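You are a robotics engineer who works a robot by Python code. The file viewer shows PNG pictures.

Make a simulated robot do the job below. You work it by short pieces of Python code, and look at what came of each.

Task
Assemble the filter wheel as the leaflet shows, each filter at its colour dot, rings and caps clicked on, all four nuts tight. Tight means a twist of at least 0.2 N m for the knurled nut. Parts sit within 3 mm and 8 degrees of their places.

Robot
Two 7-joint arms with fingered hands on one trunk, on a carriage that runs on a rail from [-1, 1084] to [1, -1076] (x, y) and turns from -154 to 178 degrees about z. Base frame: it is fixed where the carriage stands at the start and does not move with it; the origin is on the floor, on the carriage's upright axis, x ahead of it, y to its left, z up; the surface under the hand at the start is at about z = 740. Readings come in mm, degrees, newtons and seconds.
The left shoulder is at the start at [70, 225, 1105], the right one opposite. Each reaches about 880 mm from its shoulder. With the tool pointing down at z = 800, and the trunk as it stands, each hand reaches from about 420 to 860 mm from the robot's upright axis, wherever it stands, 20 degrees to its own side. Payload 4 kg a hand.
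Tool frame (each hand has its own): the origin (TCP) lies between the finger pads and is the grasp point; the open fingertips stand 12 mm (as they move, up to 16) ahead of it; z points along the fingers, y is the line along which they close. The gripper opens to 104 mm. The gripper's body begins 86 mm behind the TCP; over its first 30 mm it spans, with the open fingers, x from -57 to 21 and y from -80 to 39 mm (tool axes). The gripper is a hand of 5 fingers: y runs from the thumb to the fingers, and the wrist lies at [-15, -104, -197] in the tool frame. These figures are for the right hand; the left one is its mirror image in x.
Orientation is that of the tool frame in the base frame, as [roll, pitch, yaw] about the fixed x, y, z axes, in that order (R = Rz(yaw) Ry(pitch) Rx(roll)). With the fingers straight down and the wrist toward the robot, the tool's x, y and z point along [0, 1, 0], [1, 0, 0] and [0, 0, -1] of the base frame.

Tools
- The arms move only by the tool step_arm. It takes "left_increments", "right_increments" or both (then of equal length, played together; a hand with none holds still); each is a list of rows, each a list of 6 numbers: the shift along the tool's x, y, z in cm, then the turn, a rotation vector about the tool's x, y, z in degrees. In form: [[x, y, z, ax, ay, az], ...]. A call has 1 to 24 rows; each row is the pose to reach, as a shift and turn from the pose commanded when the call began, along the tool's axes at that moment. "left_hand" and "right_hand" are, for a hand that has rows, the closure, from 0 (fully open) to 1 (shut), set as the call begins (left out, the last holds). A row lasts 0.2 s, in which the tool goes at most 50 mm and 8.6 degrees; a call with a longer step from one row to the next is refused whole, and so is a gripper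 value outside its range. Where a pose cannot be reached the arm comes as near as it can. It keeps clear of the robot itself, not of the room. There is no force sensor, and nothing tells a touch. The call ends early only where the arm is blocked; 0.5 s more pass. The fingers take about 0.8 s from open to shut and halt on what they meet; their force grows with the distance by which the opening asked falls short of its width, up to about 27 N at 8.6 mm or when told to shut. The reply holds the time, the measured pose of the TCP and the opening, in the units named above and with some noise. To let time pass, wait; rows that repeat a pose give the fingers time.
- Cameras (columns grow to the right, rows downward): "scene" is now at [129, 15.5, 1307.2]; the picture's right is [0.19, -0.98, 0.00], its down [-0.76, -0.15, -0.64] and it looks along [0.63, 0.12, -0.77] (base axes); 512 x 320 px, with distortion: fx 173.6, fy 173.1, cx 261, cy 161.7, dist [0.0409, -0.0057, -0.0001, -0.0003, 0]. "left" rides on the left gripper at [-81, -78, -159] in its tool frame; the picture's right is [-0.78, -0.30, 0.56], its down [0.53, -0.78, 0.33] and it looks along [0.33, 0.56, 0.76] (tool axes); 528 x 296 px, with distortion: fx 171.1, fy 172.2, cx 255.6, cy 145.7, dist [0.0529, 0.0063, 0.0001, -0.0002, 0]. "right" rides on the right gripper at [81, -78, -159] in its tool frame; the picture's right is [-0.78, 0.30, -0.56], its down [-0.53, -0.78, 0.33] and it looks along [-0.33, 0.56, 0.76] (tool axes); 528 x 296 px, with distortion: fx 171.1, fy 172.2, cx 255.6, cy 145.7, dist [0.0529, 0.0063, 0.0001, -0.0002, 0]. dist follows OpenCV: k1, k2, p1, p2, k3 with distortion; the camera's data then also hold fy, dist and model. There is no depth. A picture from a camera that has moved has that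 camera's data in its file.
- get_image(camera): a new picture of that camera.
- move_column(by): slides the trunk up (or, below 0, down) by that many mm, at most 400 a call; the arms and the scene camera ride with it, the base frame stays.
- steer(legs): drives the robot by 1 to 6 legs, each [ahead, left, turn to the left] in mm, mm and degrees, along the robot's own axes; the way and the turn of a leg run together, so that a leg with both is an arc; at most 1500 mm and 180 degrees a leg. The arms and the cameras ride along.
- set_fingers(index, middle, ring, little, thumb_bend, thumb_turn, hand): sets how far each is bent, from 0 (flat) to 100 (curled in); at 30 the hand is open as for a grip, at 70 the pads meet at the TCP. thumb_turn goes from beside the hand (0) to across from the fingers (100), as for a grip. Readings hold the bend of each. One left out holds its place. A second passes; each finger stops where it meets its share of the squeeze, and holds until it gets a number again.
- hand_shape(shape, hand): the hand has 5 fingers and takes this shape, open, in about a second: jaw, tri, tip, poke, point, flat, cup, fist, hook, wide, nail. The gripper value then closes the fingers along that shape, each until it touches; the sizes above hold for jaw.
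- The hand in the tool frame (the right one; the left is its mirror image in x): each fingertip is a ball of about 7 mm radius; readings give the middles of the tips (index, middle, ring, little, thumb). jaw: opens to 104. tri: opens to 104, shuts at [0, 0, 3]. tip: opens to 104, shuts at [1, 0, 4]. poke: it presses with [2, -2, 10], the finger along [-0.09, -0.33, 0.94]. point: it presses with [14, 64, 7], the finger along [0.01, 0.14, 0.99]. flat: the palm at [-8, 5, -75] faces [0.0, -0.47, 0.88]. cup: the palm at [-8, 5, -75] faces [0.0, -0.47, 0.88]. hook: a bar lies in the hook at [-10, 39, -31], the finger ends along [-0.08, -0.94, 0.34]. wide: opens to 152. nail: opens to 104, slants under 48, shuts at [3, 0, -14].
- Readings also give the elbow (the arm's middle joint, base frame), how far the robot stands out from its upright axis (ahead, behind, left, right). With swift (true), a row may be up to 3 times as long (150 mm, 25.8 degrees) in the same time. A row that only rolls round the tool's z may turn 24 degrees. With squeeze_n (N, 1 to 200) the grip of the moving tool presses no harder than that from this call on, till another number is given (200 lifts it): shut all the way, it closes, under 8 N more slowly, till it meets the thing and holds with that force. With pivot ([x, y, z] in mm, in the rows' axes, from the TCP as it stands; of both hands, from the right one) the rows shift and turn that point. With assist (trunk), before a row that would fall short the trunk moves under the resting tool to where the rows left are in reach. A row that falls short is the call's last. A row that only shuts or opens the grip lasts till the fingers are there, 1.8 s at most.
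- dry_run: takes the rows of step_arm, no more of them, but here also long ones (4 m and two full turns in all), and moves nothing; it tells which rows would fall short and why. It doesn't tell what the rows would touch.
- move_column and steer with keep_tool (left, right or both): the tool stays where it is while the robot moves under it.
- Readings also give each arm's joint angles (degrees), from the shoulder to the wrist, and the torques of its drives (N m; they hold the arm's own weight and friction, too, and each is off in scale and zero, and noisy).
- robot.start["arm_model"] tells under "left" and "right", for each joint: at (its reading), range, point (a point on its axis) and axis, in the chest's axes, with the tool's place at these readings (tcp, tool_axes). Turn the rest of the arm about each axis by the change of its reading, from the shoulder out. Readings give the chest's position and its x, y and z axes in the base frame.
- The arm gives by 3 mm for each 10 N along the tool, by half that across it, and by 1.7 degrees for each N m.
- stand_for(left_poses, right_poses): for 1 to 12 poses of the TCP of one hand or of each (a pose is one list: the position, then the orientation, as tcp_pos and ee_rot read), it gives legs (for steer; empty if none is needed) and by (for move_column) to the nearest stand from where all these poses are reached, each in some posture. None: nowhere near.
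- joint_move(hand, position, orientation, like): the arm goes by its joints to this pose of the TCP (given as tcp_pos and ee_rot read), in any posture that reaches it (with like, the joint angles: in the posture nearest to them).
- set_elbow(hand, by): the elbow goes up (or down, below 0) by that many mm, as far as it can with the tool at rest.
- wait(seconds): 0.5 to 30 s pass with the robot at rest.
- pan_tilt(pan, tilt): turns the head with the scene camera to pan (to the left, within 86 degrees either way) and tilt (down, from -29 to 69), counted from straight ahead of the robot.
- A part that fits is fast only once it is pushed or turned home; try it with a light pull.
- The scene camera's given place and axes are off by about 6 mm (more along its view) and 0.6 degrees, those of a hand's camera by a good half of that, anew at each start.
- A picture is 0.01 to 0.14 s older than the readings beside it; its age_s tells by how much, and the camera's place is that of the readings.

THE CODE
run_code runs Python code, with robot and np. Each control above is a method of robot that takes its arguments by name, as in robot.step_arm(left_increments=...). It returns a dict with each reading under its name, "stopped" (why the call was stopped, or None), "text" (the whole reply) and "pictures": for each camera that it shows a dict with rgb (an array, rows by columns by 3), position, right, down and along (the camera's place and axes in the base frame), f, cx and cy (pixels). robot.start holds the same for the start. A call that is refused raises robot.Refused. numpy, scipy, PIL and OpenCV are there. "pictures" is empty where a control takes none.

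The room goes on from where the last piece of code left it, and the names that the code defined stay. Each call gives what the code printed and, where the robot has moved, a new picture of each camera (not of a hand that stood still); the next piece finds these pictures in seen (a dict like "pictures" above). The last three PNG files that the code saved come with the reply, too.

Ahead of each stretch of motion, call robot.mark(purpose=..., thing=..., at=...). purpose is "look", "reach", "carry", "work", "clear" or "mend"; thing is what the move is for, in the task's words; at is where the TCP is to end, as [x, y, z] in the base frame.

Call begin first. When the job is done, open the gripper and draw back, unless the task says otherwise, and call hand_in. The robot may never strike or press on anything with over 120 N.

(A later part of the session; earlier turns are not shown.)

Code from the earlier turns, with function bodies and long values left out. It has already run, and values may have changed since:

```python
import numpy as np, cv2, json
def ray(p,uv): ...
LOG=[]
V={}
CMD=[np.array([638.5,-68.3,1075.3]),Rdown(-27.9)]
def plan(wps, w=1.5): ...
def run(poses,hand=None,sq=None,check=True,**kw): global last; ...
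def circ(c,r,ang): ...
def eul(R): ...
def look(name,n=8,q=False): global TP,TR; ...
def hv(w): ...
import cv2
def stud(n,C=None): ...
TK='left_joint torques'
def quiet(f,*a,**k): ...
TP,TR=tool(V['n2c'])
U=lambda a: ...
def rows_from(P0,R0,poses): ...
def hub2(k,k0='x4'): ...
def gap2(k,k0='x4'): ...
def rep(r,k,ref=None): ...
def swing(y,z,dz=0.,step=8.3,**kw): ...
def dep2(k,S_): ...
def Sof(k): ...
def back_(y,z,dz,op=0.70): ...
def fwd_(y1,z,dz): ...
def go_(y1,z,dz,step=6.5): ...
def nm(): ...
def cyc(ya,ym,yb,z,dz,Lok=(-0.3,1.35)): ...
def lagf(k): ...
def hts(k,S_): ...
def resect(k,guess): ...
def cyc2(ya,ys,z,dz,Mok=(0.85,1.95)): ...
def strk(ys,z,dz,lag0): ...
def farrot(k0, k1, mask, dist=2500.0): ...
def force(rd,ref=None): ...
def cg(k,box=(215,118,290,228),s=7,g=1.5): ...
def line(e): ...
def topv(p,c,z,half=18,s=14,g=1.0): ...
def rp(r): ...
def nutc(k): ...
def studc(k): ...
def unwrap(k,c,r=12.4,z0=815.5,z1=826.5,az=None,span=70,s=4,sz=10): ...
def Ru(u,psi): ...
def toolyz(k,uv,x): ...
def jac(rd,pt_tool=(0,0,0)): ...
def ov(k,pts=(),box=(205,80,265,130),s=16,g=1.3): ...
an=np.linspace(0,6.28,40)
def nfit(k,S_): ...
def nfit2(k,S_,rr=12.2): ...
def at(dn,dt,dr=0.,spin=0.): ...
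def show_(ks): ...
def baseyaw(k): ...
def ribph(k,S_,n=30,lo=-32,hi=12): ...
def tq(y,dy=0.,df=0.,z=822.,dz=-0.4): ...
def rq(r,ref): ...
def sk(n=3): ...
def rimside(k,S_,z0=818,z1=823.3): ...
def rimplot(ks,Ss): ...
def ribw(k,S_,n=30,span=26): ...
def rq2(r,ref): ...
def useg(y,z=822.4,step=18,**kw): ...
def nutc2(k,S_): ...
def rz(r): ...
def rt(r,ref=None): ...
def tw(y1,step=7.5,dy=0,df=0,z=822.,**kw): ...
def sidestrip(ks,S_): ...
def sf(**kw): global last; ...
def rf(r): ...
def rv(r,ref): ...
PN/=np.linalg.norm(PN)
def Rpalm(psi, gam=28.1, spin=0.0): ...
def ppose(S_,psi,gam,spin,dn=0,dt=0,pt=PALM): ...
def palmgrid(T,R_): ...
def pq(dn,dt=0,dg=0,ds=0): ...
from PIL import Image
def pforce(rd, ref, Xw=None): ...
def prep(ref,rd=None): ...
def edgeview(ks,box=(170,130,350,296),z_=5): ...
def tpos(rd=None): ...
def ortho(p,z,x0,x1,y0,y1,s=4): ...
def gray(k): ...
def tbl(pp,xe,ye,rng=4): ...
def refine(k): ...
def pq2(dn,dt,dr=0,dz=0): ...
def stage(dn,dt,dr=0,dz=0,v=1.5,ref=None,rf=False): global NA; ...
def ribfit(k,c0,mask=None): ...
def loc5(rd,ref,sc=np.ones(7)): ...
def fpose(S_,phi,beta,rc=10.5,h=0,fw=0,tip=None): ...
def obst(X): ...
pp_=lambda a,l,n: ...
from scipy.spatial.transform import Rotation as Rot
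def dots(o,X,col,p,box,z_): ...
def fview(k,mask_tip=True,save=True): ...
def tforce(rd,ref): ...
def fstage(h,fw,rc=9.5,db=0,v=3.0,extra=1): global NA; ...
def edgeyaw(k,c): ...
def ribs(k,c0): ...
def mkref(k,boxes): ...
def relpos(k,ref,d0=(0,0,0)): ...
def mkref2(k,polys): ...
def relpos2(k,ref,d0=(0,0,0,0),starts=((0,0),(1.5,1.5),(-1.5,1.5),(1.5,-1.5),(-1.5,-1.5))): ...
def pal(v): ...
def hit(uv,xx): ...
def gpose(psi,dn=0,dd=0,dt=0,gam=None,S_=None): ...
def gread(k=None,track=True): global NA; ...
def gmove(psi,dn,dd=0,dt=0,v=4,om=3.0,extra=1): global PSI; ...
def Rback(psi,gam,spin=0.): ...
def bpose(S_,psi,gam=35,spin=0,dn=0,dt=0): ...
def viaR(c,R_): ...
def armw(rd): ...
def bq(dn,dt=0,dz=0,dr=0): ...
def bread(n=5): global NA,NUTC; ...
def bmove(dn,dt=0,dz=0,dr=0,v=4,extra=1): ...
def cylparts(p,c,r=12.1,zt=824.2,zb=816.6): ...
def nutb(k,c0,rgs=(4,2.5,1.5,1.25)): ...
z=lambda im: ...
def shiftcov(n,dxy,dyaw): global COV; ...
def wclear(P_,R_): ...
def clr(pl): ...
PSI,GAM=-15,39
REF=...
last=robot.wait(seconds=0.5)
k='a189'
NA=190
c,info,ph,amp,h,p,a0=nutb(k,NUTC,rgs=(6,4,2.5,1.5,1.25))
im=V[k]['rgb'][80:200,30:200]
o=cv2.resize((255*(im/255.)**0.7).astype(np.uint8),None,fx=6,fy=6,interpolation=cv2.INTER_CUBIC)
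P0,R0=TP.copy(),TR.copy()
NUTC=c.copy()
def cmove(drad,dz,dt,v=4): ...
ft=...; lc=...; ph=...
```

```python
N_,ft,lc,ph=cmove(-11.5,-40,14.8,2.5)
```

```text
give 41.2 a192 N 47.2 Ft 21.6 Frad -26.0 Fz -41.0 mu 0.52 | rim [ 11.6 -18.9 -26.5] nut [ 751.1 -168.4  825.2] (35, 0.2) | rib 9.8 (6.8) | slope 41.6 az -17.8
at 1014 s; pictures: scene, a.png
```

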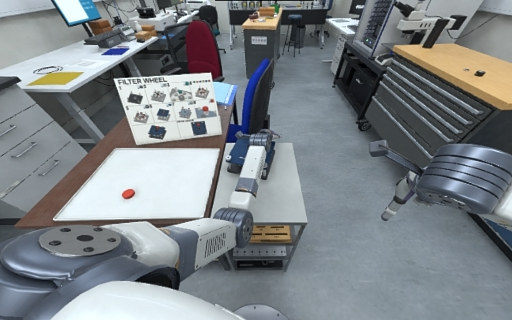

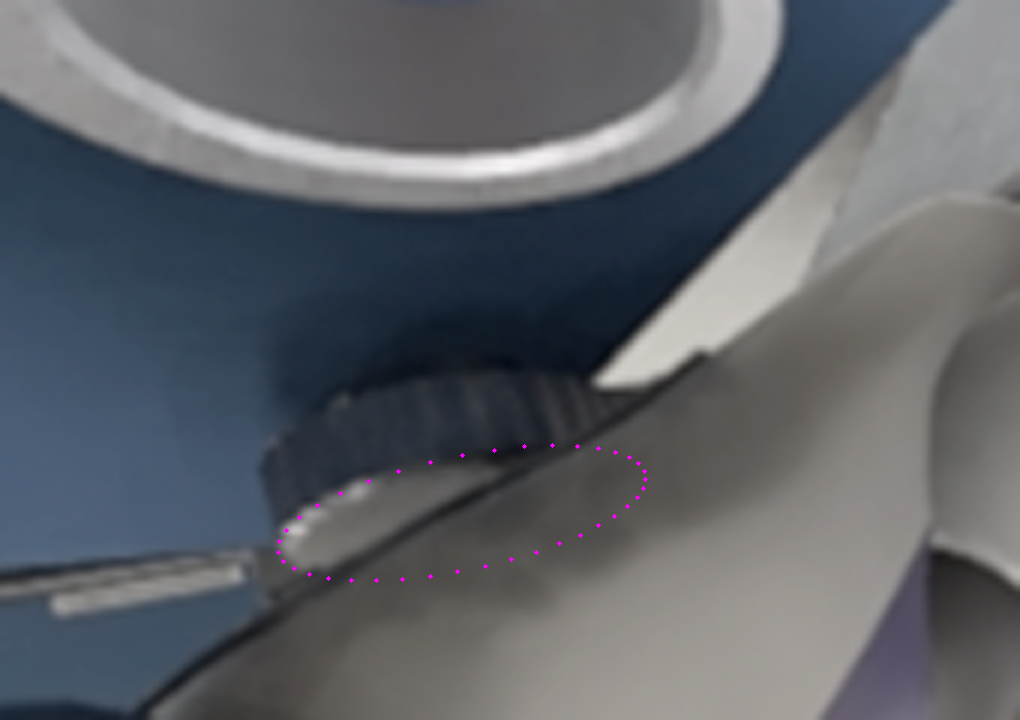

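```python
q=V['sc1'];r_=ray(q,[(221,137)])[0];print('leaflet corner',(q['position']+r_*(742-q['position'][2])/r_[2]).round(0))
robot.mark(purpose='clear',thing='far-right knurled nut',at=[float(v) for v in P0+25*(R0@PN)+[0,0,25]])
up_=R0@PN
run(plan([(P0+U(PSI-90),R0,9),(P0+22*up_+[0,0,28],R0,16)],w=1))
last=robot.hand_shape(shape='fist',hand='left');print(last['left_bend'])
S=stud('FL')[:2];PSI,GAM=-15,37;DP=pp_(11,-12,-27);Ph,Rh=bq(-20)
wp=[(Ph+[0,0,28],Rh,30,5),(Ph,Rh,14)];pl=plan(wp);print(clr(pl),(Ph+Rh@pp_(-89,-106,-31)).round(0))
```

```text
leaflet corner [879.  85. 742.]
t 1016.0 tcp [ 876.4 -183.   912.4] yaw -17.7 rot [-68.1, -0.6, -106.2] cmd [ 876.72 -183.11  910.22] w 0.0  
[97.0, 98.0, 97.0, 95.0, 89.0, 65.0]
[42, 37, 38, 38, 36, 33, 26, 23] [754.  53. 894.]
at 1017 s; pictures: scene, left
```

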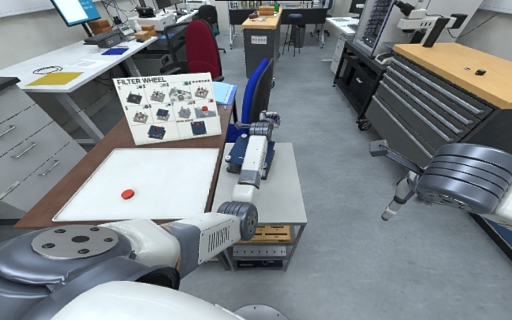

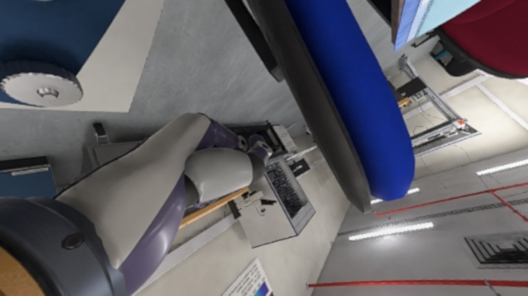

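```python
Ph,Rh=bq(0,0,20);pl=plan([(Ph+[0,0,24],Rh,30,5),(Ph,Rh,12)]);print(clr(pl),Ph.round(0))
robot.mark(purpose='reach',thing='far-left knurled nut',at=[float(v) for v in bq(0)[0]])
run(pl+[pl[-1]]*2);REF={k:v for k,v in last.items() if k!='pictures'};NUTC=np.r_[S,825.5];bread(8)
axw,ptw=armw(last);print(last['left_joint angles'],last['left_elbow'],ptw[5].round(0),axw[5].round(2),last['left_bend'])
```

```text
[41, 36, 35, 31, 26, 22, 18, 16] [885. -66. 895.]
t 1019.0 tcp [883.7 -64.8 895.6] yaw -14.7 rot [-65.4, 0.2, -105.1] cmd [884.59 -65.6  894.75] w 0.0  
a193 N 0.0 Ft 0.0 Frad 0.0 Fz 0.0 mu 0.00 | rim [ 13.9   2.5 -43.6] nut [780.9 -58.  823.6] (29, 0.45) | rib 9.9 (4.5) | slope 37.3 az -15.4
[31.1, 5.2, 22.6, 75.8, 14.6, -30.9, 158.0] [354.6, 2.9, 836.5] [665. -21. 908.] [-0.16 -0.92  0.36] [100.0, 100.0, 100.0, 100.0, 85.0, 85.0]
at 1019 s; pictures: scene, left, a.png
```

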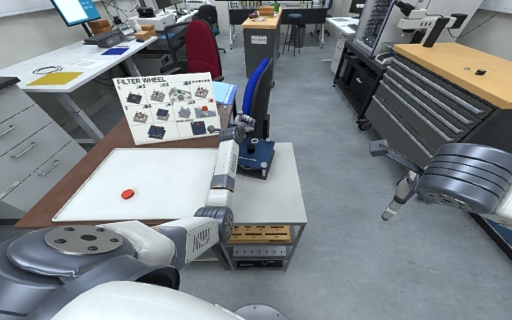

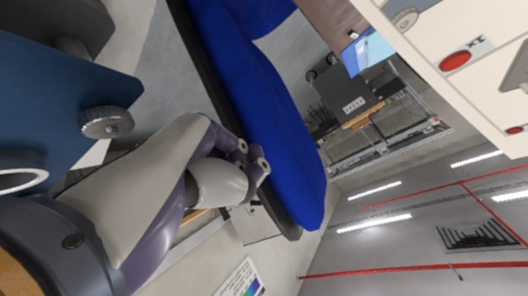

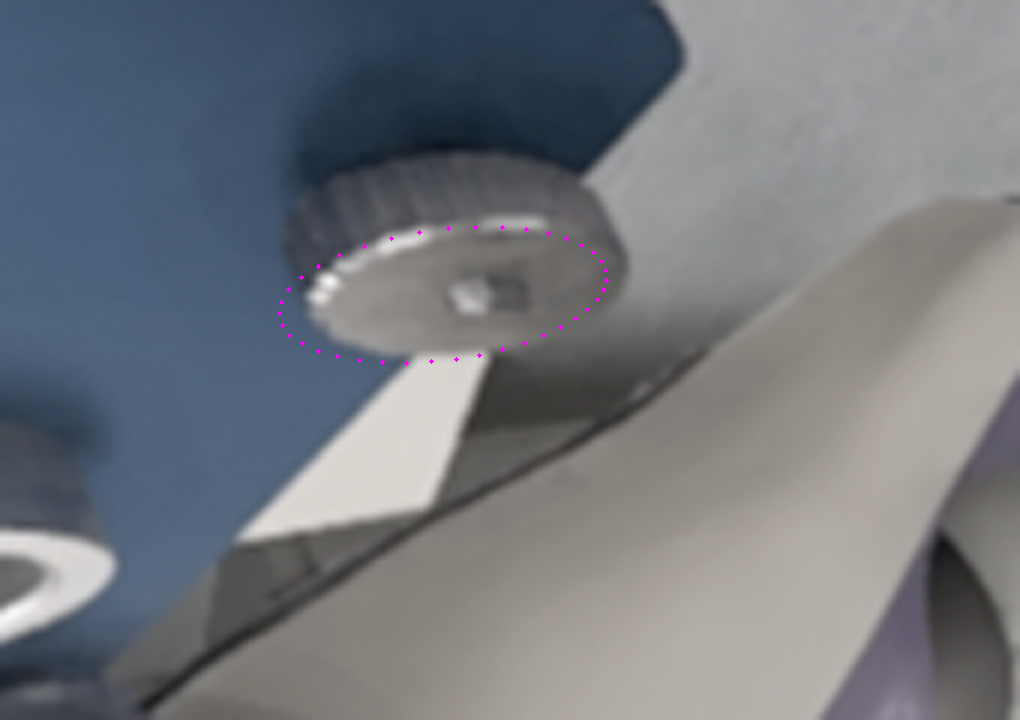

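```python
best=None
for d in ((0,0),(3,0),(3,-2),(5,-2),(2,2)):
    r=nutb('a193',np.r_[S+d,825.0],rgs=(5,4,2.5,1.5,1.25))
    if best is None or r[1][0]/(r[1][1]+0.05)>best[1][0]/(best[1][1]+0.05):best=r
print(best[0].round(1),best[1],'%.1f %.1f'%best[2:4]);NUTC=best[0].copy();S=NUTC[:2].copy()
assert best[1][0]>60 and best[1][1]<0.3
robot.mark(purpose='work',thing='far-left knurled nut',at=[float(v) for v in bq(0)[0]])
quiet(run,plan([(*bq(-5,0,2),7),(*bq(4,0,-1),4)],w=1)+[bq(4,0,-1)]);NUTC[2]=824.8;N_,ft,lc,ph=bread(8)
```

```text
[781.7 -53.7 826. ] (86, 0.11) 8.0 3.5
a194 N 6.5 Ft 0.2 Frad -4.1 Fz -5.0 mu 0.05 | rim [ 12.7 -11.7 -26.8] nut [780.7 -54.2 824.7] (39, 0.13) | rib 7.6 (9.4) | slope 37.1 az -14.8
at 1021 s; pictures: scene, left, a.png
```

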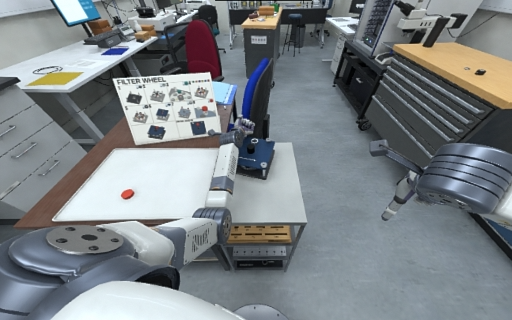

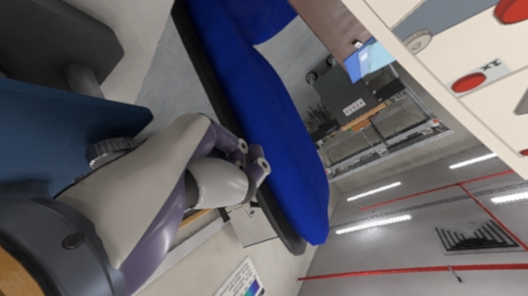

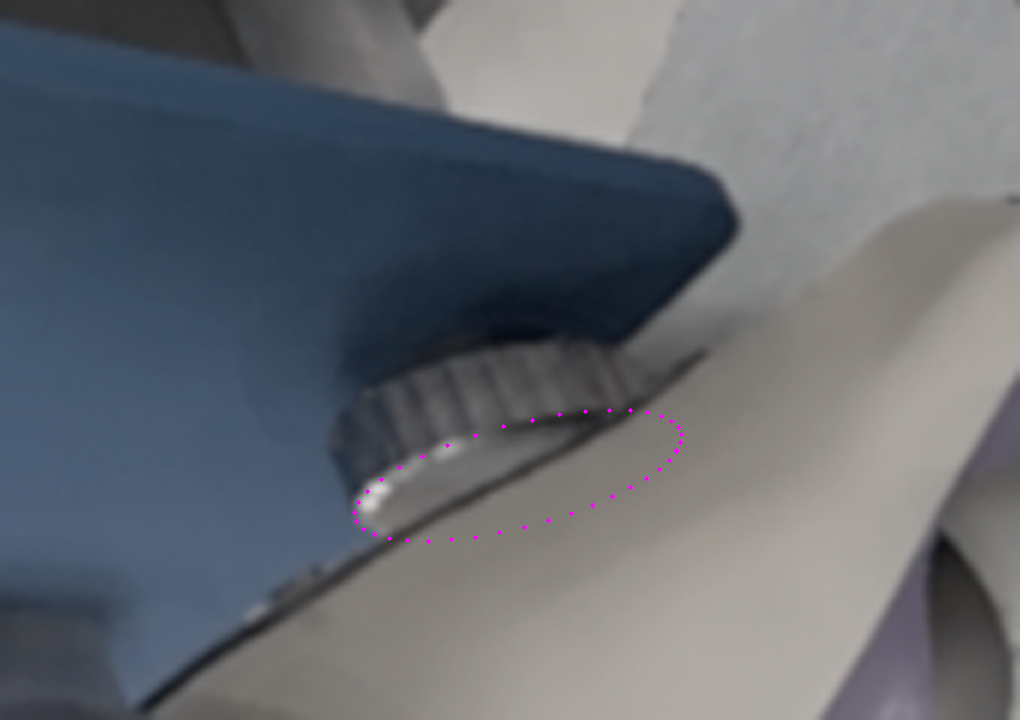

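```python
P0,R0=TP.copy(),CMD[1].copy()
for drad,dz,dt,v in ((-13,-34,8,6),(-13.5,-35,12.5,2.5),(-14,-36,15,2.5)):
    N_,ft,lc,ph=cmove(drad,dz,dt,v)
    if ft>21.5 or lc[0]<7 or np.linalg.norm(np.array(last['left_tcp_pos'])-CMD[0])>39.5:break
```

```text
give 34.9 a195 N 50.3 Ft 10.5 Frad -30.4 Fz -39.8 mu 0.19 | rim [ 11.7 -12.2 -26.3] nut [781.2 -54.  825. ] (42, 0.18) | rib 7.1 (9.5) | slope 38.1 az -13.3
   give 37.7 a196 N 52.4 Ft 15.1 Frad -32.8 Fz -40.7 mu 0.28 | rim [ 12.4 -11.5 -26.4] nut [780.4 -55.4 824.9] (42, 0.21) | rib 6.3 (8.9) | slope 38.0 az -14.6
   give 39.5 a197 N 52.9 Ft 18.4 Frad -33.2 Fz -41.2 mu 0.35 | rim [ 12.3 -11.3 -26.4] nut [779.9 -55.6 824.5] (42, 0.13) | rib 5.2 (10.6) | slope 37.9 az -15.2
at 1025 s; pictures: scene, a.png
```

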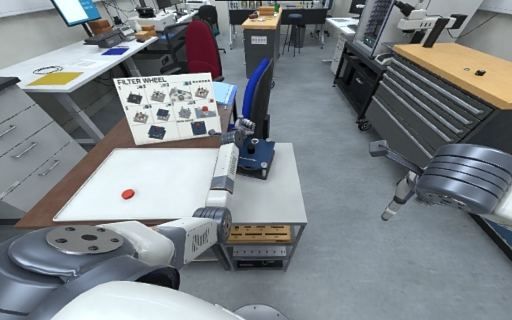

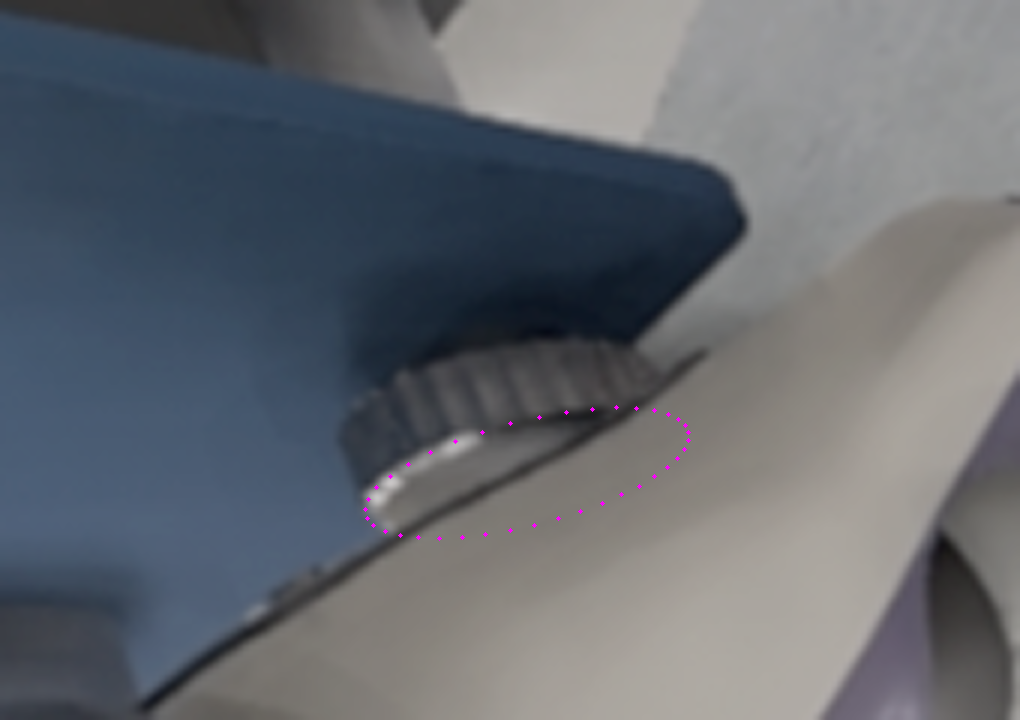

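```python
N_,ft,lc,ph=cmove(-13.5,-34.5,18.5,2.5)
if ft<22.5 and lc[0]>8:N_,ft,lc,ph=cmove(-13,-33.5,20.5,2.5)
```

```text
give 38.4 a198 N 51.9 Ft 22.7 Frad -34.4 Fz -39.5 mu 0.46 | rim [ 11.8 -11.3 -26.4] nut [779.9 -54.9 824.7] (40, 0.14) | rib 4.0 (10.0) | slope 37.7 az -16.5
at 1025 s; pictures: scene, a.png
```

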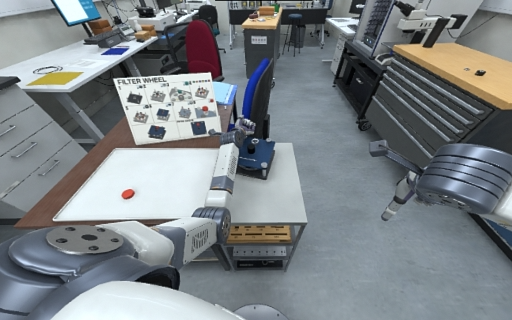

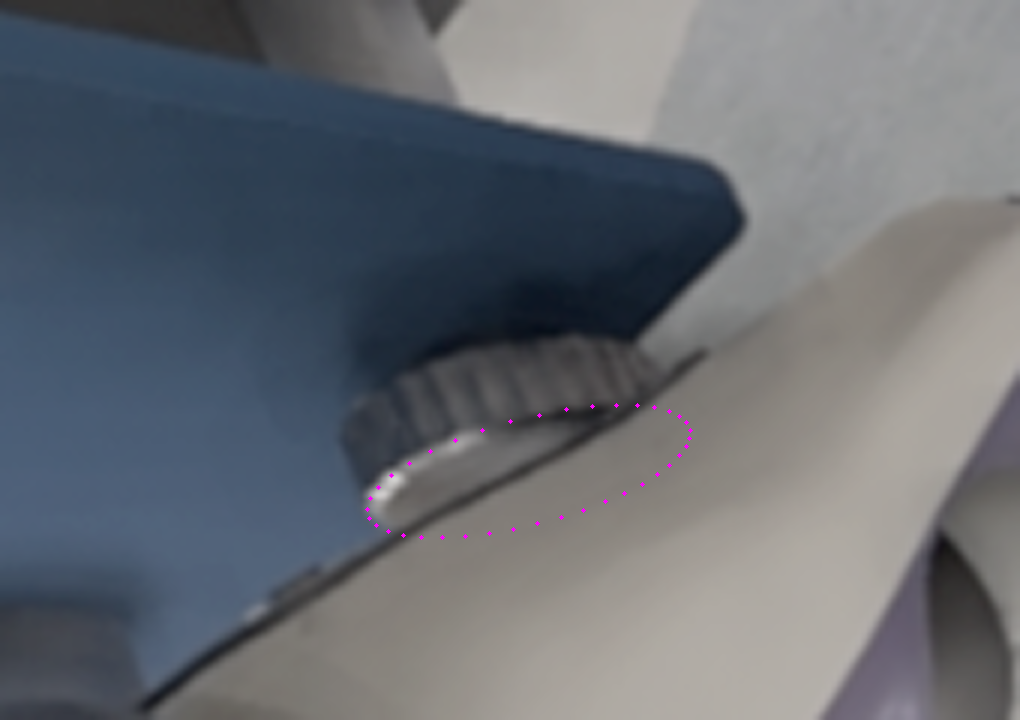

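```python
last=robot.wait(seconds=1.2);bread(10)
```

```text
a199 N 52.6 Ft 21.6 Frad -36.3 Fz -39.1 mu 0.45 | rim [ 11.7 -11.3 -26.4] nut [781.1 -55.5 824.9] (39, 0.14) | rib 3.7 (8.5) | slope 37.7 az -17.3
at 1027 s; pictures: scene, a.png
```

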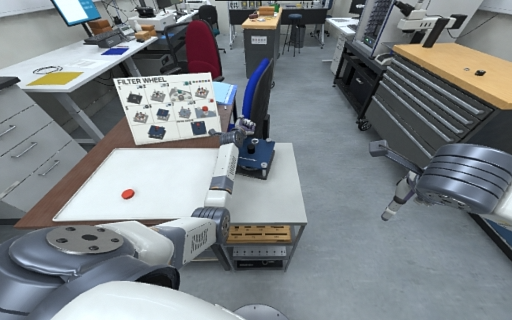

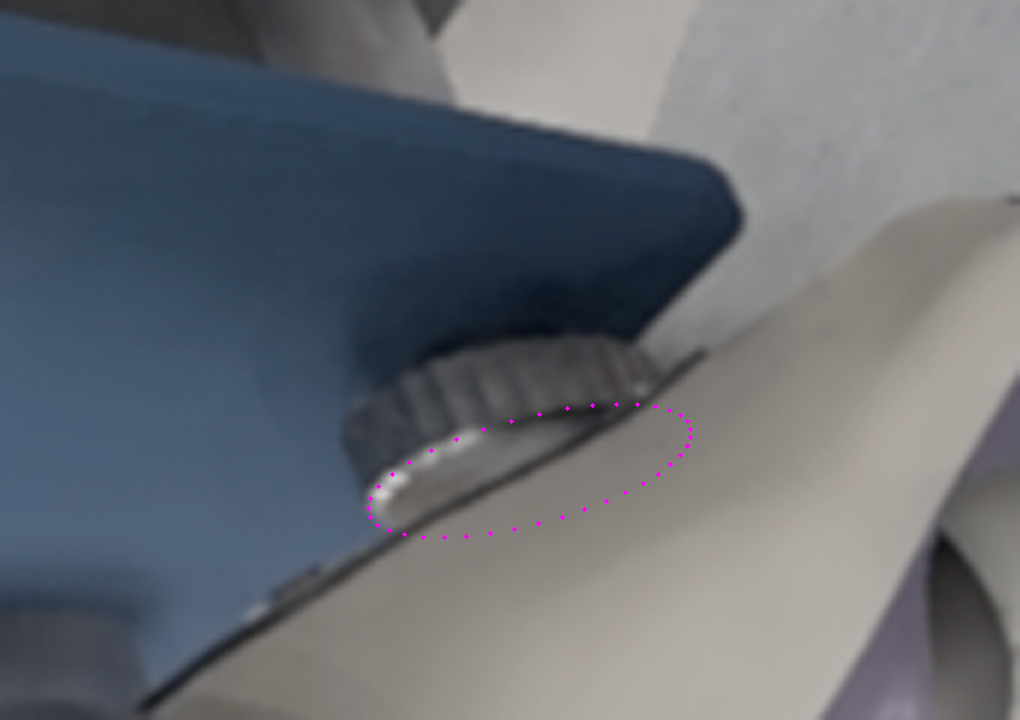

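```python
robot.mark(purpose='clear',thing='far-left knurled nut',at=[float(v) for v in P0+[0,0,20]])
quiet(run,plan([(P0+U(PSI-90),R0,9),(P0+[0,0,16]+3*(R0@PN),R0,12)],w=1)+[(P0+[0,0,16]+3*(R0@PN),R0)]*2);NUTC=np.array([780.8,-54.5,825.5]);bread(8)
SF=S.copy();S=stud('NL')[:2]+[1,2];PSI,GAM=75,37
Pm,Rm=bpose((SF+S)/2+[0,5],30,37,0,0);Ph,Rh=bq(-20)
wp=[(CMD[0]+[-8,4,30],CMD[1],20),(Pm+[0,0,58],Rm,35,7.5),(Ph+[0,0,28],Rh,35,7.5),(Ph,Rh,14)];pl=plan(wp);print(clr(pl))
sub=pl+[bq(0),bq(35,16)];print(robot.dry_run(left_increments=rows_from(CMD[0],CMD[1],sub))['text'][:200])
```

```text
a200 N -0.4 Ft -0.7 Frad 2.8 Fz -1.6 mu 1.09 | rim [ 13.5  -2.  -42.2] nut [779.9 -55.5 826.4] (88, 0.17) | rib 4.3 (3.9) | slope 37.1 az -15.0
[19, 21, 22, 23, 26, 26, 27, 29, 32, 39, 42, 39, 37, 36, 36, 35, 29, 25]
every row is in reach
left fingertips at the last pose, as now bent (base frame): [[638.0, 32.0, 829.0], [651.0, 27.0, 831.0], [665.0, 16.0, 831.0], [675.0, 10.0, 829.0], [635.0, 78.0, 824.0]]
at 1029 s; pictures: scene, left, a.png
```

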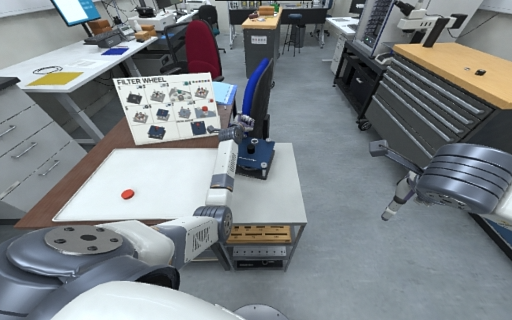

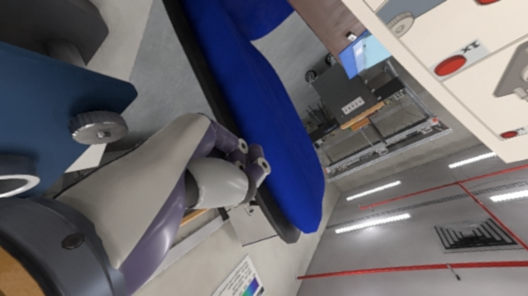

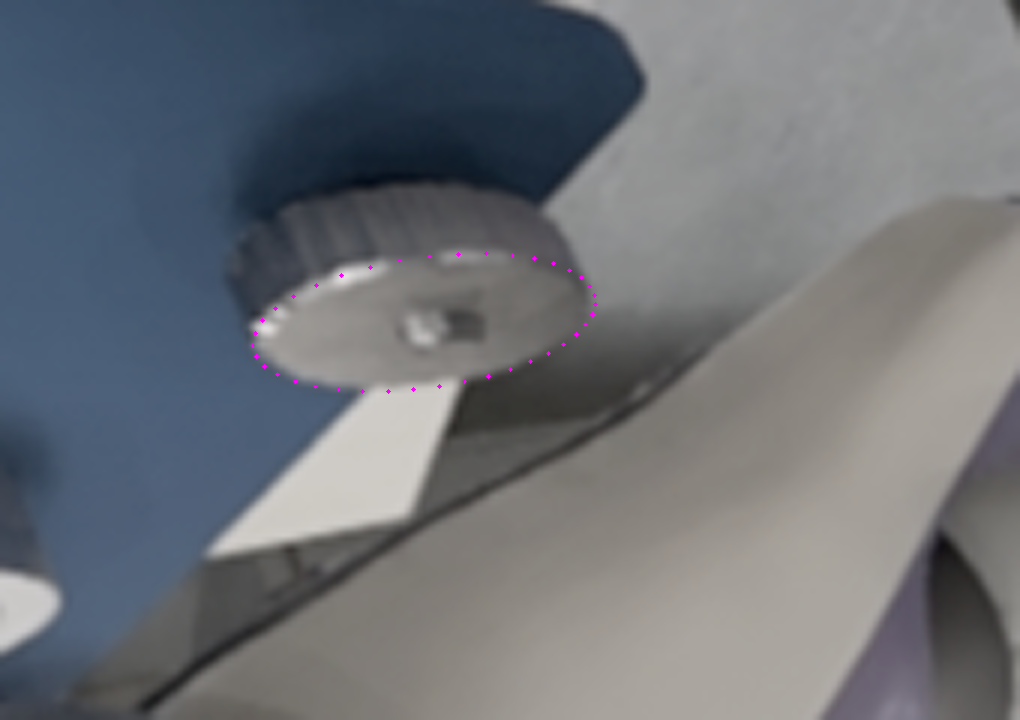

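```python
robot.mark(purpose='reach',thing='near-left knurled nut',at=[float(v) for v in bq(0)[0]])
run(pl+[pl[-1]]*2);REF={k:v for k,v in last.items() if k!='pictures'}
def bfind():
    global NA,NUTC
    k='a%d'%NA;NA+=1;look(k,8,True);best=None
    for d in ((0,0),(3,0),(-3,0),(0,3),(0,-3),(3,3),(-3,-3),(3,-3),(-3,3)):
        r=nutb(k,np.r_[S+d,825.3],rgs=(5,4,2.5,1.5,1.25))
        if best is None or r[1][0]/(r[1][1]+0.05)>best[1][0]/(best[1][1]+0.05):best=r
    print(k,best[0].round(1),best[1],'%.1f %.1f'%best[2:4]);NUTC=best[0].copy()
    im=V[k]['rgb'][70:190,0:170];o=cv2.resize((255*(im/255.)**0.7).astype(np.uint8),None,fx=6,fy=6,interpolation=cv2.INTER_CUBIC);dots(o,circ(np.r_[NUTC[:2],824.3],12.2,an),(255,0,255),best[5],(0,70),6);Image.fromarray(o).save('/tmp/a.png')
bfind();axw,ptw=armw(last);print(last['left_joint angles'],last['left_elbow'],ptw[5].round(0),axw[5].round(2))
```

```text
t 1035.6 tcp [650.  119.  892.2] yaw 75.3 rot [-65.0, 0.2, -15.1] cmd [650.64 118.49 890.72] w 0.0  
a201 [635.2   0.3 826.5] (82, 0.17) 8.8 6.4
[98.8, -16.3, 147.1, 85.1, 132.0, -56.0, -34.1] [418.6, -172.2, 1152.5] [ 606. -100.  903.] [-0.83  0.1  -0.55]
at 1036 s; pictures: scene, left, a.png
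```

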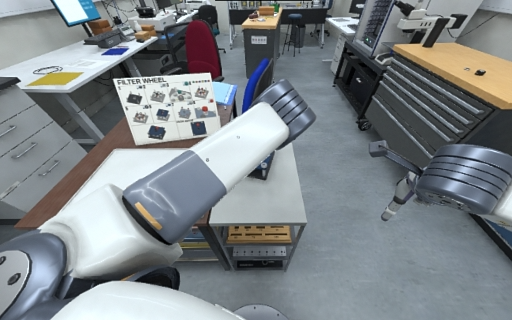

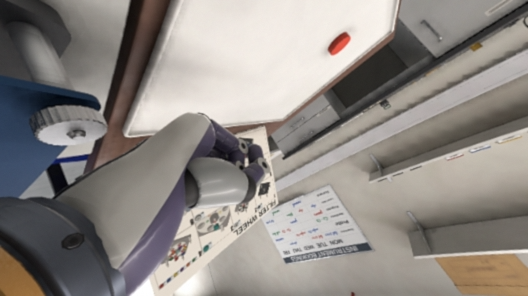

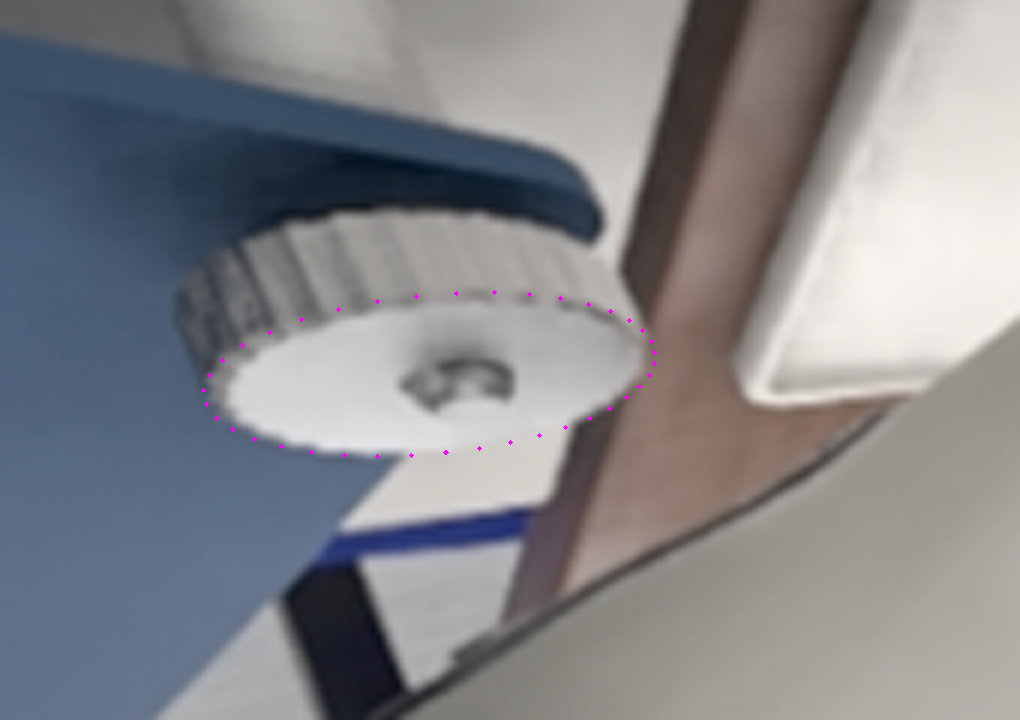

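```python
S=NUTC[:2].copy()
robot.mark(purpose='work',thing='near-left knurled nut',at=[float(v) for v in bq(0)[0]])
quiet(run,plan([(*bq(-5,0,1),7),(*bq(4,0,0),4)],w=1)+[bq(4,0,0)]);NUTC[2]=824.8;N_,ft,lc,ph=bread(8)
P0,R0=TP.copy(),CMD[1].copy()
if 2<N_<20:cmove(-9,-15,4,5)
```

```text
a202 N 7.2 Ft 0.2 Frad -3.6 Fz -6.3 mu 0.13 | rim [ 14.1 -10.8 -27.2] nut [637.3  -0.1 824.9] (43, 0.13) | rib 9.3 (9.9) | slope 37.1 az 75.0
   give 17.1 a203 N 27.4 Ft 4.7 Frad -16.7 Fz -21.7 mu 0.16 | rim [ 13.3 -11.2 -26.8] nut [635.9   1.1 824.4] (42, 0.1) | rib 9.1 (9.3) | slope 38.2 az 75.8
at 1038 s; pictures: scene, left, a.png
```

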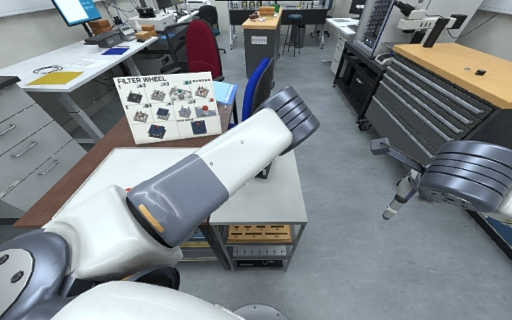

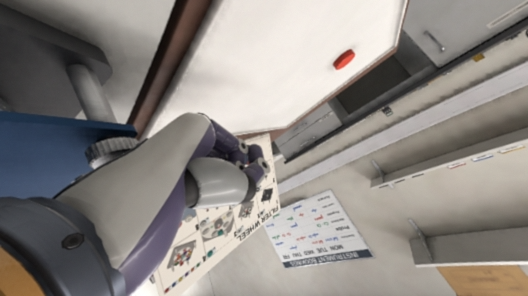

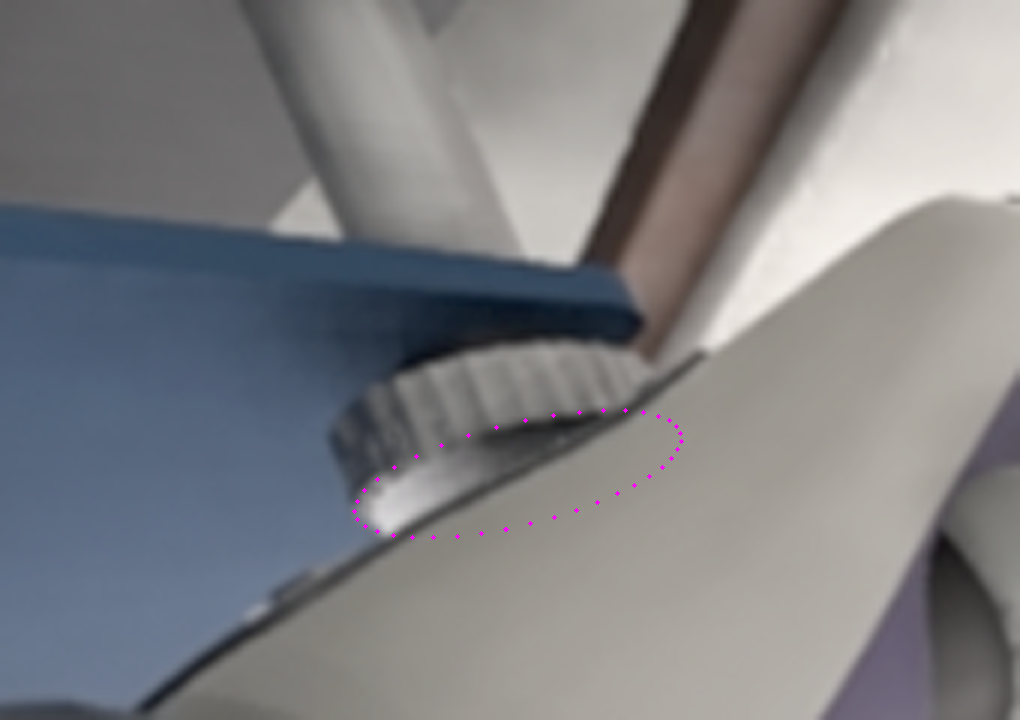

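```python
for drad,dz,dt,v in ((-16.5,-29,10,5),(-16.5,-29.5,14,2.5),(-16.5,-30,17,2.5),(-16.5,-30,19.5,2.5)):
    N_,ft,lc,ph=cmove(drad,dz,dt,v)
    if ft>22.5 or lc[0]<8 or np.linalg.norm(np.array(last['left_tcp_pos'])-CMD[0])>40:break
```

```text
give 32.1 a204 N 55.2 Ft 16.0 Frad -32.2 Fz -44.7 mu 0.28 | rim [ 13.4 -10.7 -26.7] nut [637.2   1.4 825.5] (44, 0.19) | rib 6.3 (11.0) | slope 40.1 az 76.7
   give 31.9 a205 N 56.2 Ft 18.2 Frad -32.9 Fz -45.6 mu 0.33 | rim [ 10.1 -12.4 -26.2] nut [636.3   1.4 824.7] (42, 0.17) | rib 4.9 (8.3) | slope 40.3 az 75.5
Traceback (most recent call last):
  File "code632", line 2, in <module>
    N_,ft,lc,ph=cmove(drad,dz,dt,v)
                ~~~~~^^^^^^^^^^^^^^
  File "code621", line 3, in cmove
    q_=(P0+drad*U(PSI)+[0,0,dz]+dt*U(PSI-90),R0);quiet(run,plan([(*q_,v)],w=1)+[q_]);print('   give %.1f'%np.linalg.norm(np.array(last['left_tcp_pos'])-CMD[0]),end=' ')
                                                 ~~~~~^^^^^^^^^^^^^^^^^^^^^^^^^^^^^^
  File "code258", line 3, in quiet
    with contextlib.redirect_stdout(io.StringIO()):return f(*a,**k)
                                                          ~^^^^^^^^
  File "code10", line 36, in run
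    print(r['text']); raise Exception('stopped')
                      ^^^^^^^^^^^^^^^^^^^^^^^^^^
Exception: stopped
at 1042 s; pictures: scene, right, left, a.png
```

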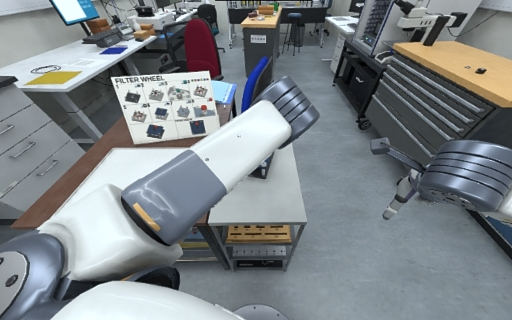

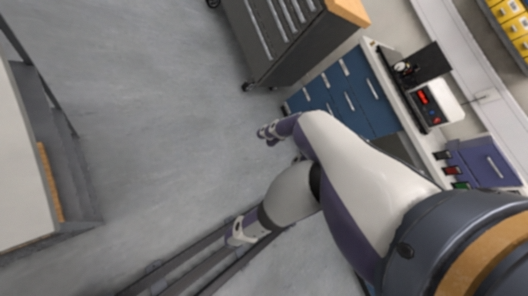

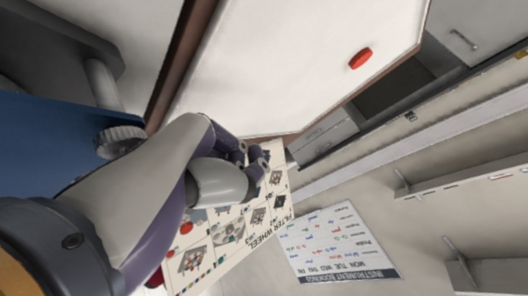

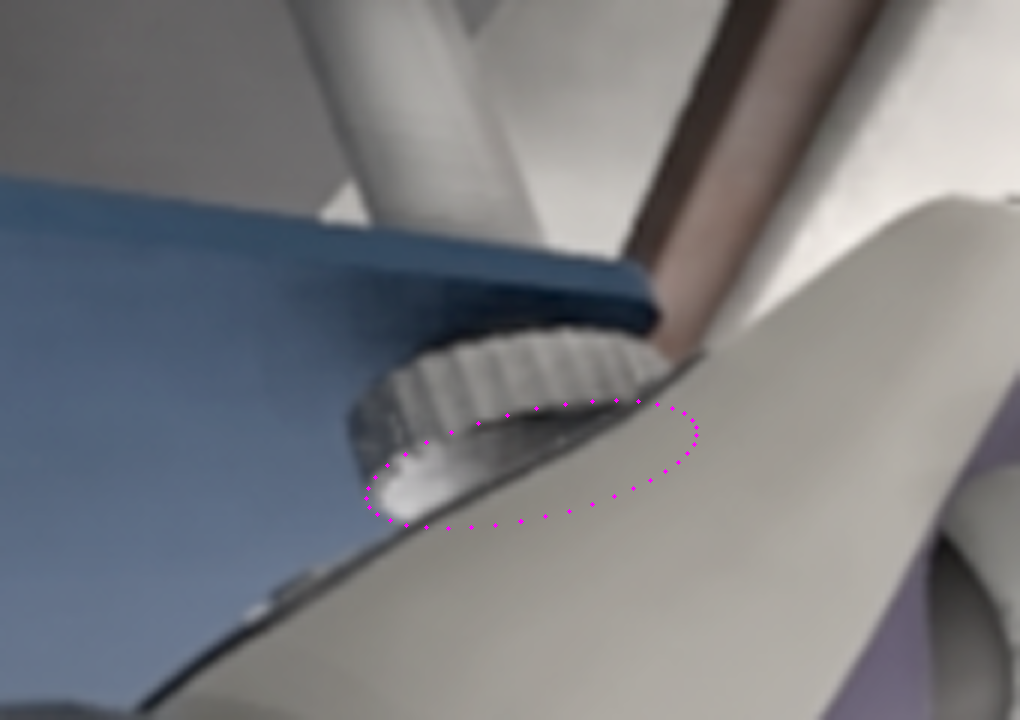

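```python
print(last['text'][:700]);print(last['text'][-260:])
for L_ in LOG[-5:]:
    r=L_['r'];print(r['time_s'],np.round(np.array(r['left_tcp_pos'])-L_['cmd'][0],1),np.degrees(Rot.from_matrix(Rot.from_euler('xyz',r['left_ee_rot'],degrees=True).as_matrix()@L_['cmd'][1].T).magnitude()).round(1),r[TK],r['left_joint angles'])
last=robot.wait(seconds=0.6);bread(10);print(TP.round(1),last['left_tcp_pos'],eul(TR).round(1))
```

```text
time_s: 1041.7
left_tcp_pos: [653.8, 107.9, 869.7]
left_ee_rot: [-70.2, 0.0, -17.1]
left_gripper_width: 0.0
left_shape: fist
left_bend: [100.0, 100.0, 100.0, 100.0, 85.0, 85.0]
left_fingertips: [[-4.6, -5.3, -57.7], [9.3, -7.7, -56.6], [24.9, -9.4, -63.7], [37.3, -10.0, -67.9], [-19.2, 17.5, -19.5]]
left_joint angles: [99.4, -17.0, 147.7, 85.3, 134.1, -51.6, -35.6]
left_joint torques: [15.09, -3.38, 0.72, -3.46, 0.02, 0.87, 0.22]
left_elbow: [413.6, -179.3, 1149.5]
right_tcp_pos: [365.1, -469.4, 941.1]
right_ee_rot: [-179.9, 0.1, 41.8]
right_gripper_width: 104.1
right_shape: tri
right_bend: [30.0, 30.0, 95.0, 96.0, 30.0, 97.0]
right_fingertips: [[9.0, 59.4, 4.0], [-8.9, 59.1, 4.5], [-25.7, -
1106.0]
chest position: [-0.7, -111.7, 1112.3]
chest axes: [[0.8834, -0.4687, 0.0008], [0.4687, 0.8834, 0.0007], [-0.0011, -0.0002, 1.0]]
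head pan, tilt: [28.0, 46.0]
stopped in row 4 (left hand): the arm was blocked; the commanded pose is now the measured one
1037.1 [-1.4  3.3  4.1] 0.1 [14.96, -1.68, -0.48, -2.38, -0.33, 0.17, 0.01] [96.5, -17.8, 147.2, 83.4, 134.4, -57.1, -33.6]
1038.2 [-2.4 12.3 11.6] 1.3 [10.06, -6.44, 7.67, -6.65, 0.65, 2.77, -0.03] [97.3, -17.9, 147.1, 83.8, 135.1, -56.2, -34.1]
1039.6 [-5.6 20.7 23.8] 3.4 [4.81, -13.9, 18.46, -12.04, 1.23, 7.37, 0.02] [97.6, -17.3, 147.6, 83.4, 135.3, -54.9, -34.2]
1040.4 [-6.1 22.8 21.4] 3.5 [5.29, -14.29, 18.55, -12.91, 1.26, 7.53, 0.28] [97.6, -17.1, 147.6, 83.1, 135.0, -54.5, -34.8]
1041.7 [-1.1 23.1 23.6] 5.5 [15.09, -3.38, 0.72, -3.46, 0.02, 0.87, 0.22] [99.4, -17.0, 147.7, 85.3, 134.1, -51.6, -35.6]
a206 N 11.4 Ft 2.0 Frad -5.0 Fz -10.8 mu 0.36 | rim [  5.3 -10.2 -27.8] nut [635.2  -0.3 825.2] (49, 0.19) | rib 5.2 (11.1) | slope 41.4 az 73.7
[652.4 105.9 870. ] [653.1, 106.4, 869.6] [-69.7  -0.1 -16.5]
at 1042 s; pictures: scene, a.png
```

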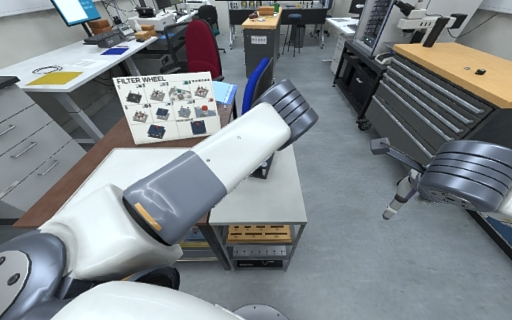

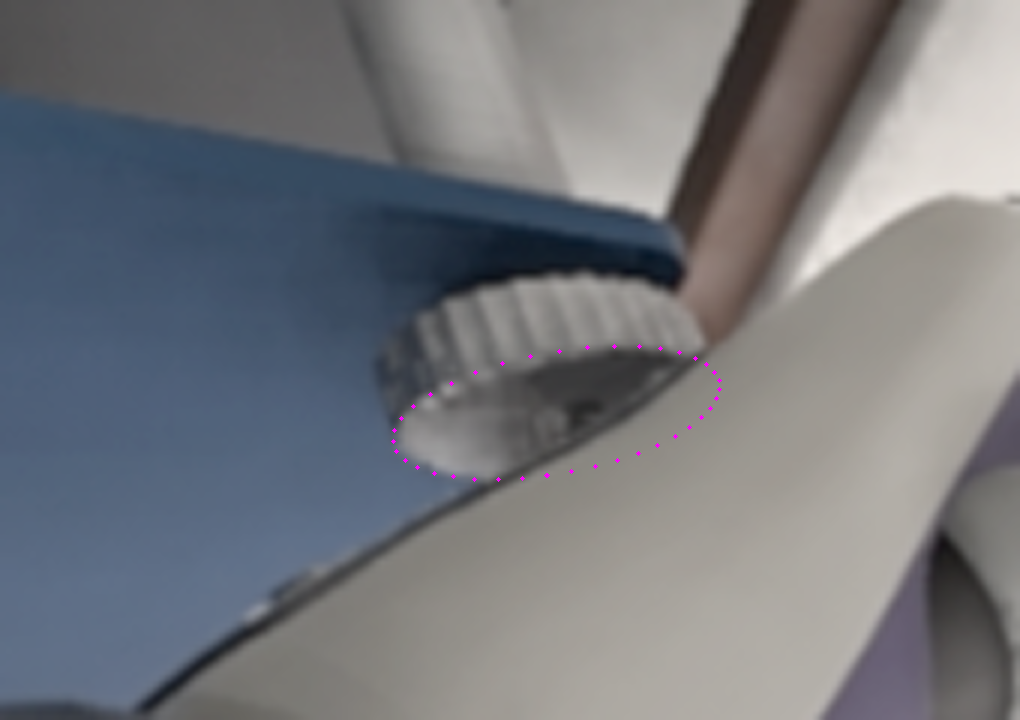

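```python
Fw=pforce(last,REF)[0];CMD[0]=TP+Fw/np.array([1.6,1.8,1.45]);CMD[1]=TR.copy()
robot.mark(purpose='mend',thing='near-left knurled nut',at=[float(v) for v in bq(0,-8)[0]])
S=np.array([636.0,0.6]);up_=TR@PN
quiet(run,plan([(TP+1*up_,TR,6),(TP+9*up_,TR,6),(*bq(-9,-6),7,3),(*bq(-6,-7),5)],w=1)+[bq(-6,-7)]);NUTC=np.r_[S,825];bread(8);REF={k:v for k,v in last.items() if k!='pictures'}
robot.mark(purpose='work',thing='near-left knurled nut',at=[float(v) for v in bq(0,-7)[0]])
bmove(4,-7);N_,ft,lc,ph=bread(8);P0,R0=TP.copy(),CMD[1].copy()
```

```text
a207 N 0.4 Ft -0.7 Frad 0.2 Fz -0.7 mu 0.31 | rim [ 16.8 -14.4 -34.6] nut [636.2  -0.1 824.8] (67, 0.27) | rib 5.7 (8.8) | slope 35.9 az 75.5
a208 N 4.5 Ft 0.6 Frad -3.5 Fz -3.0 mu 0.27 | rim [ 17.8 -14.2 -27.3] nut [634.8   1.3 825.3] (41, 0.18) | rib 5.8 (9.8) | slope 35.8 az 75.8
at 1045 s; pictures: scene, left, a.png
```

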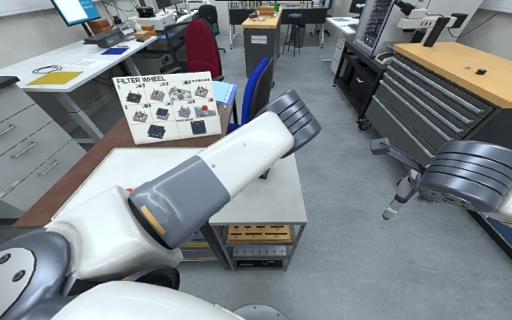

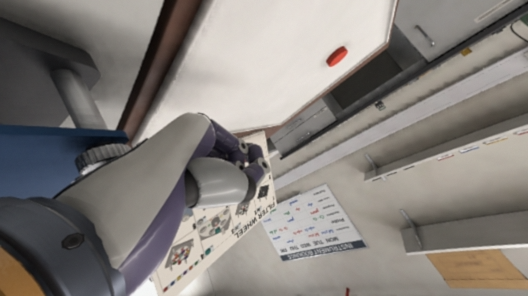

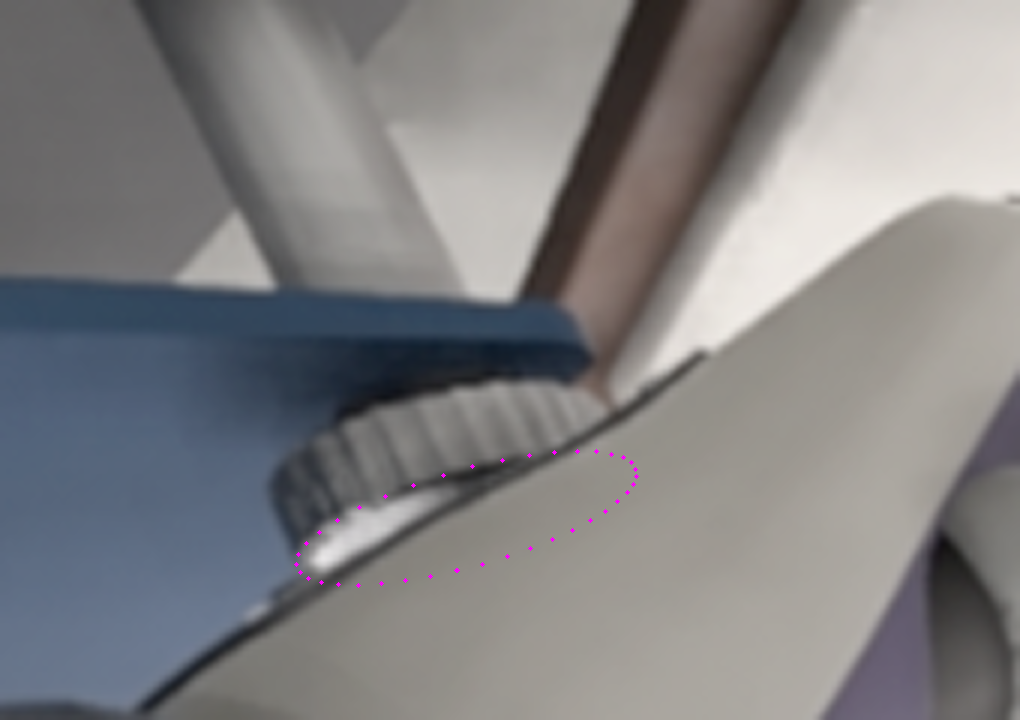

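```python
for dt,v in ((9,5),(11,2),(13,2),(15,2),(17,2),(19,2),(21,2)):
    N_,ft,lc,ph=cmove(-14.3,-25.5,dt,v)
    if ft>22.5 or lc[0]<4 or np.hypot(N_,ft)>56:break
```

```text
give 26.5 a209 N 42.4 Ft 12.3 Frad -22.0 Fz -36.4 mu 0.30 | rim [ 17.6 -14.3 -26.9] nut [635.5   0.9 824.7] (41, 0.15) | rib 5.0 (11.3) | slope 38.5 az 76.8
   give 27.3 a210 N 44.1 Ft 14.6 Frad -24.0 Fz -37.0 mu 0.33 | rim [ 18.4 -13.5 -27.2] nut [636.5   0.6 825. ] (42, 0.13) | rib 4.3 (10.9) | slope 38.9 az 76.5
   give 28.4 a211 N 43.6 Ft 17.5 Frad -24.0 Fz -36.5 mu 0.41 | rim [ 17.7 -13.9 -27.1] nut [636.5  -0.7 825.2] (42, 0.2) | rib 4.3 (10.6) | slope 39.0 az 75.7
   give 28.3 a212 N 43.3 Ft 20.3 Frad -22.9 Fz -37.1 mu 0.48 | rim [ 17.2 -14.2 -27. ] nut [636.7   1.2 825.3] (42, 0.18) | rib 4.6 (10.7) | slope 38.9 az 75.2
   give 27.6 a213 N 42.2 Ft 19.1 Frad -22.5 Fz -36.1 mu 0.47 | rim [ 15.6 -14.4 -26.9] nut [637.9   0.5 825.1] (44, 0.15) | rib 4.2 (11.9) | slope 38.8 az 74.9
   give 26.7 a214 N 42.4 Ft 14.9 Frad -25.1 Fz -34.2 mu 0.35 | rim [ 11.8 -15.2 -26.6] nut [637.1   0.9 824.6] (42, 0.12) | rib 4.3 (9.7) | slope 38.7 az 75.2
   give 27.5 a215 N 41.3 Ft 18.3 Frad -23.1 Fz -34.4 mu 0.45 | rim [ 10.9 -15.3 -26.6] nut [636.    0.6 824.9] (43, 0.13) | rib 4.1 (10.4) | slope 38.5 az 74.9
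at 1051 s; pictures: scene, right, left, a.png
```

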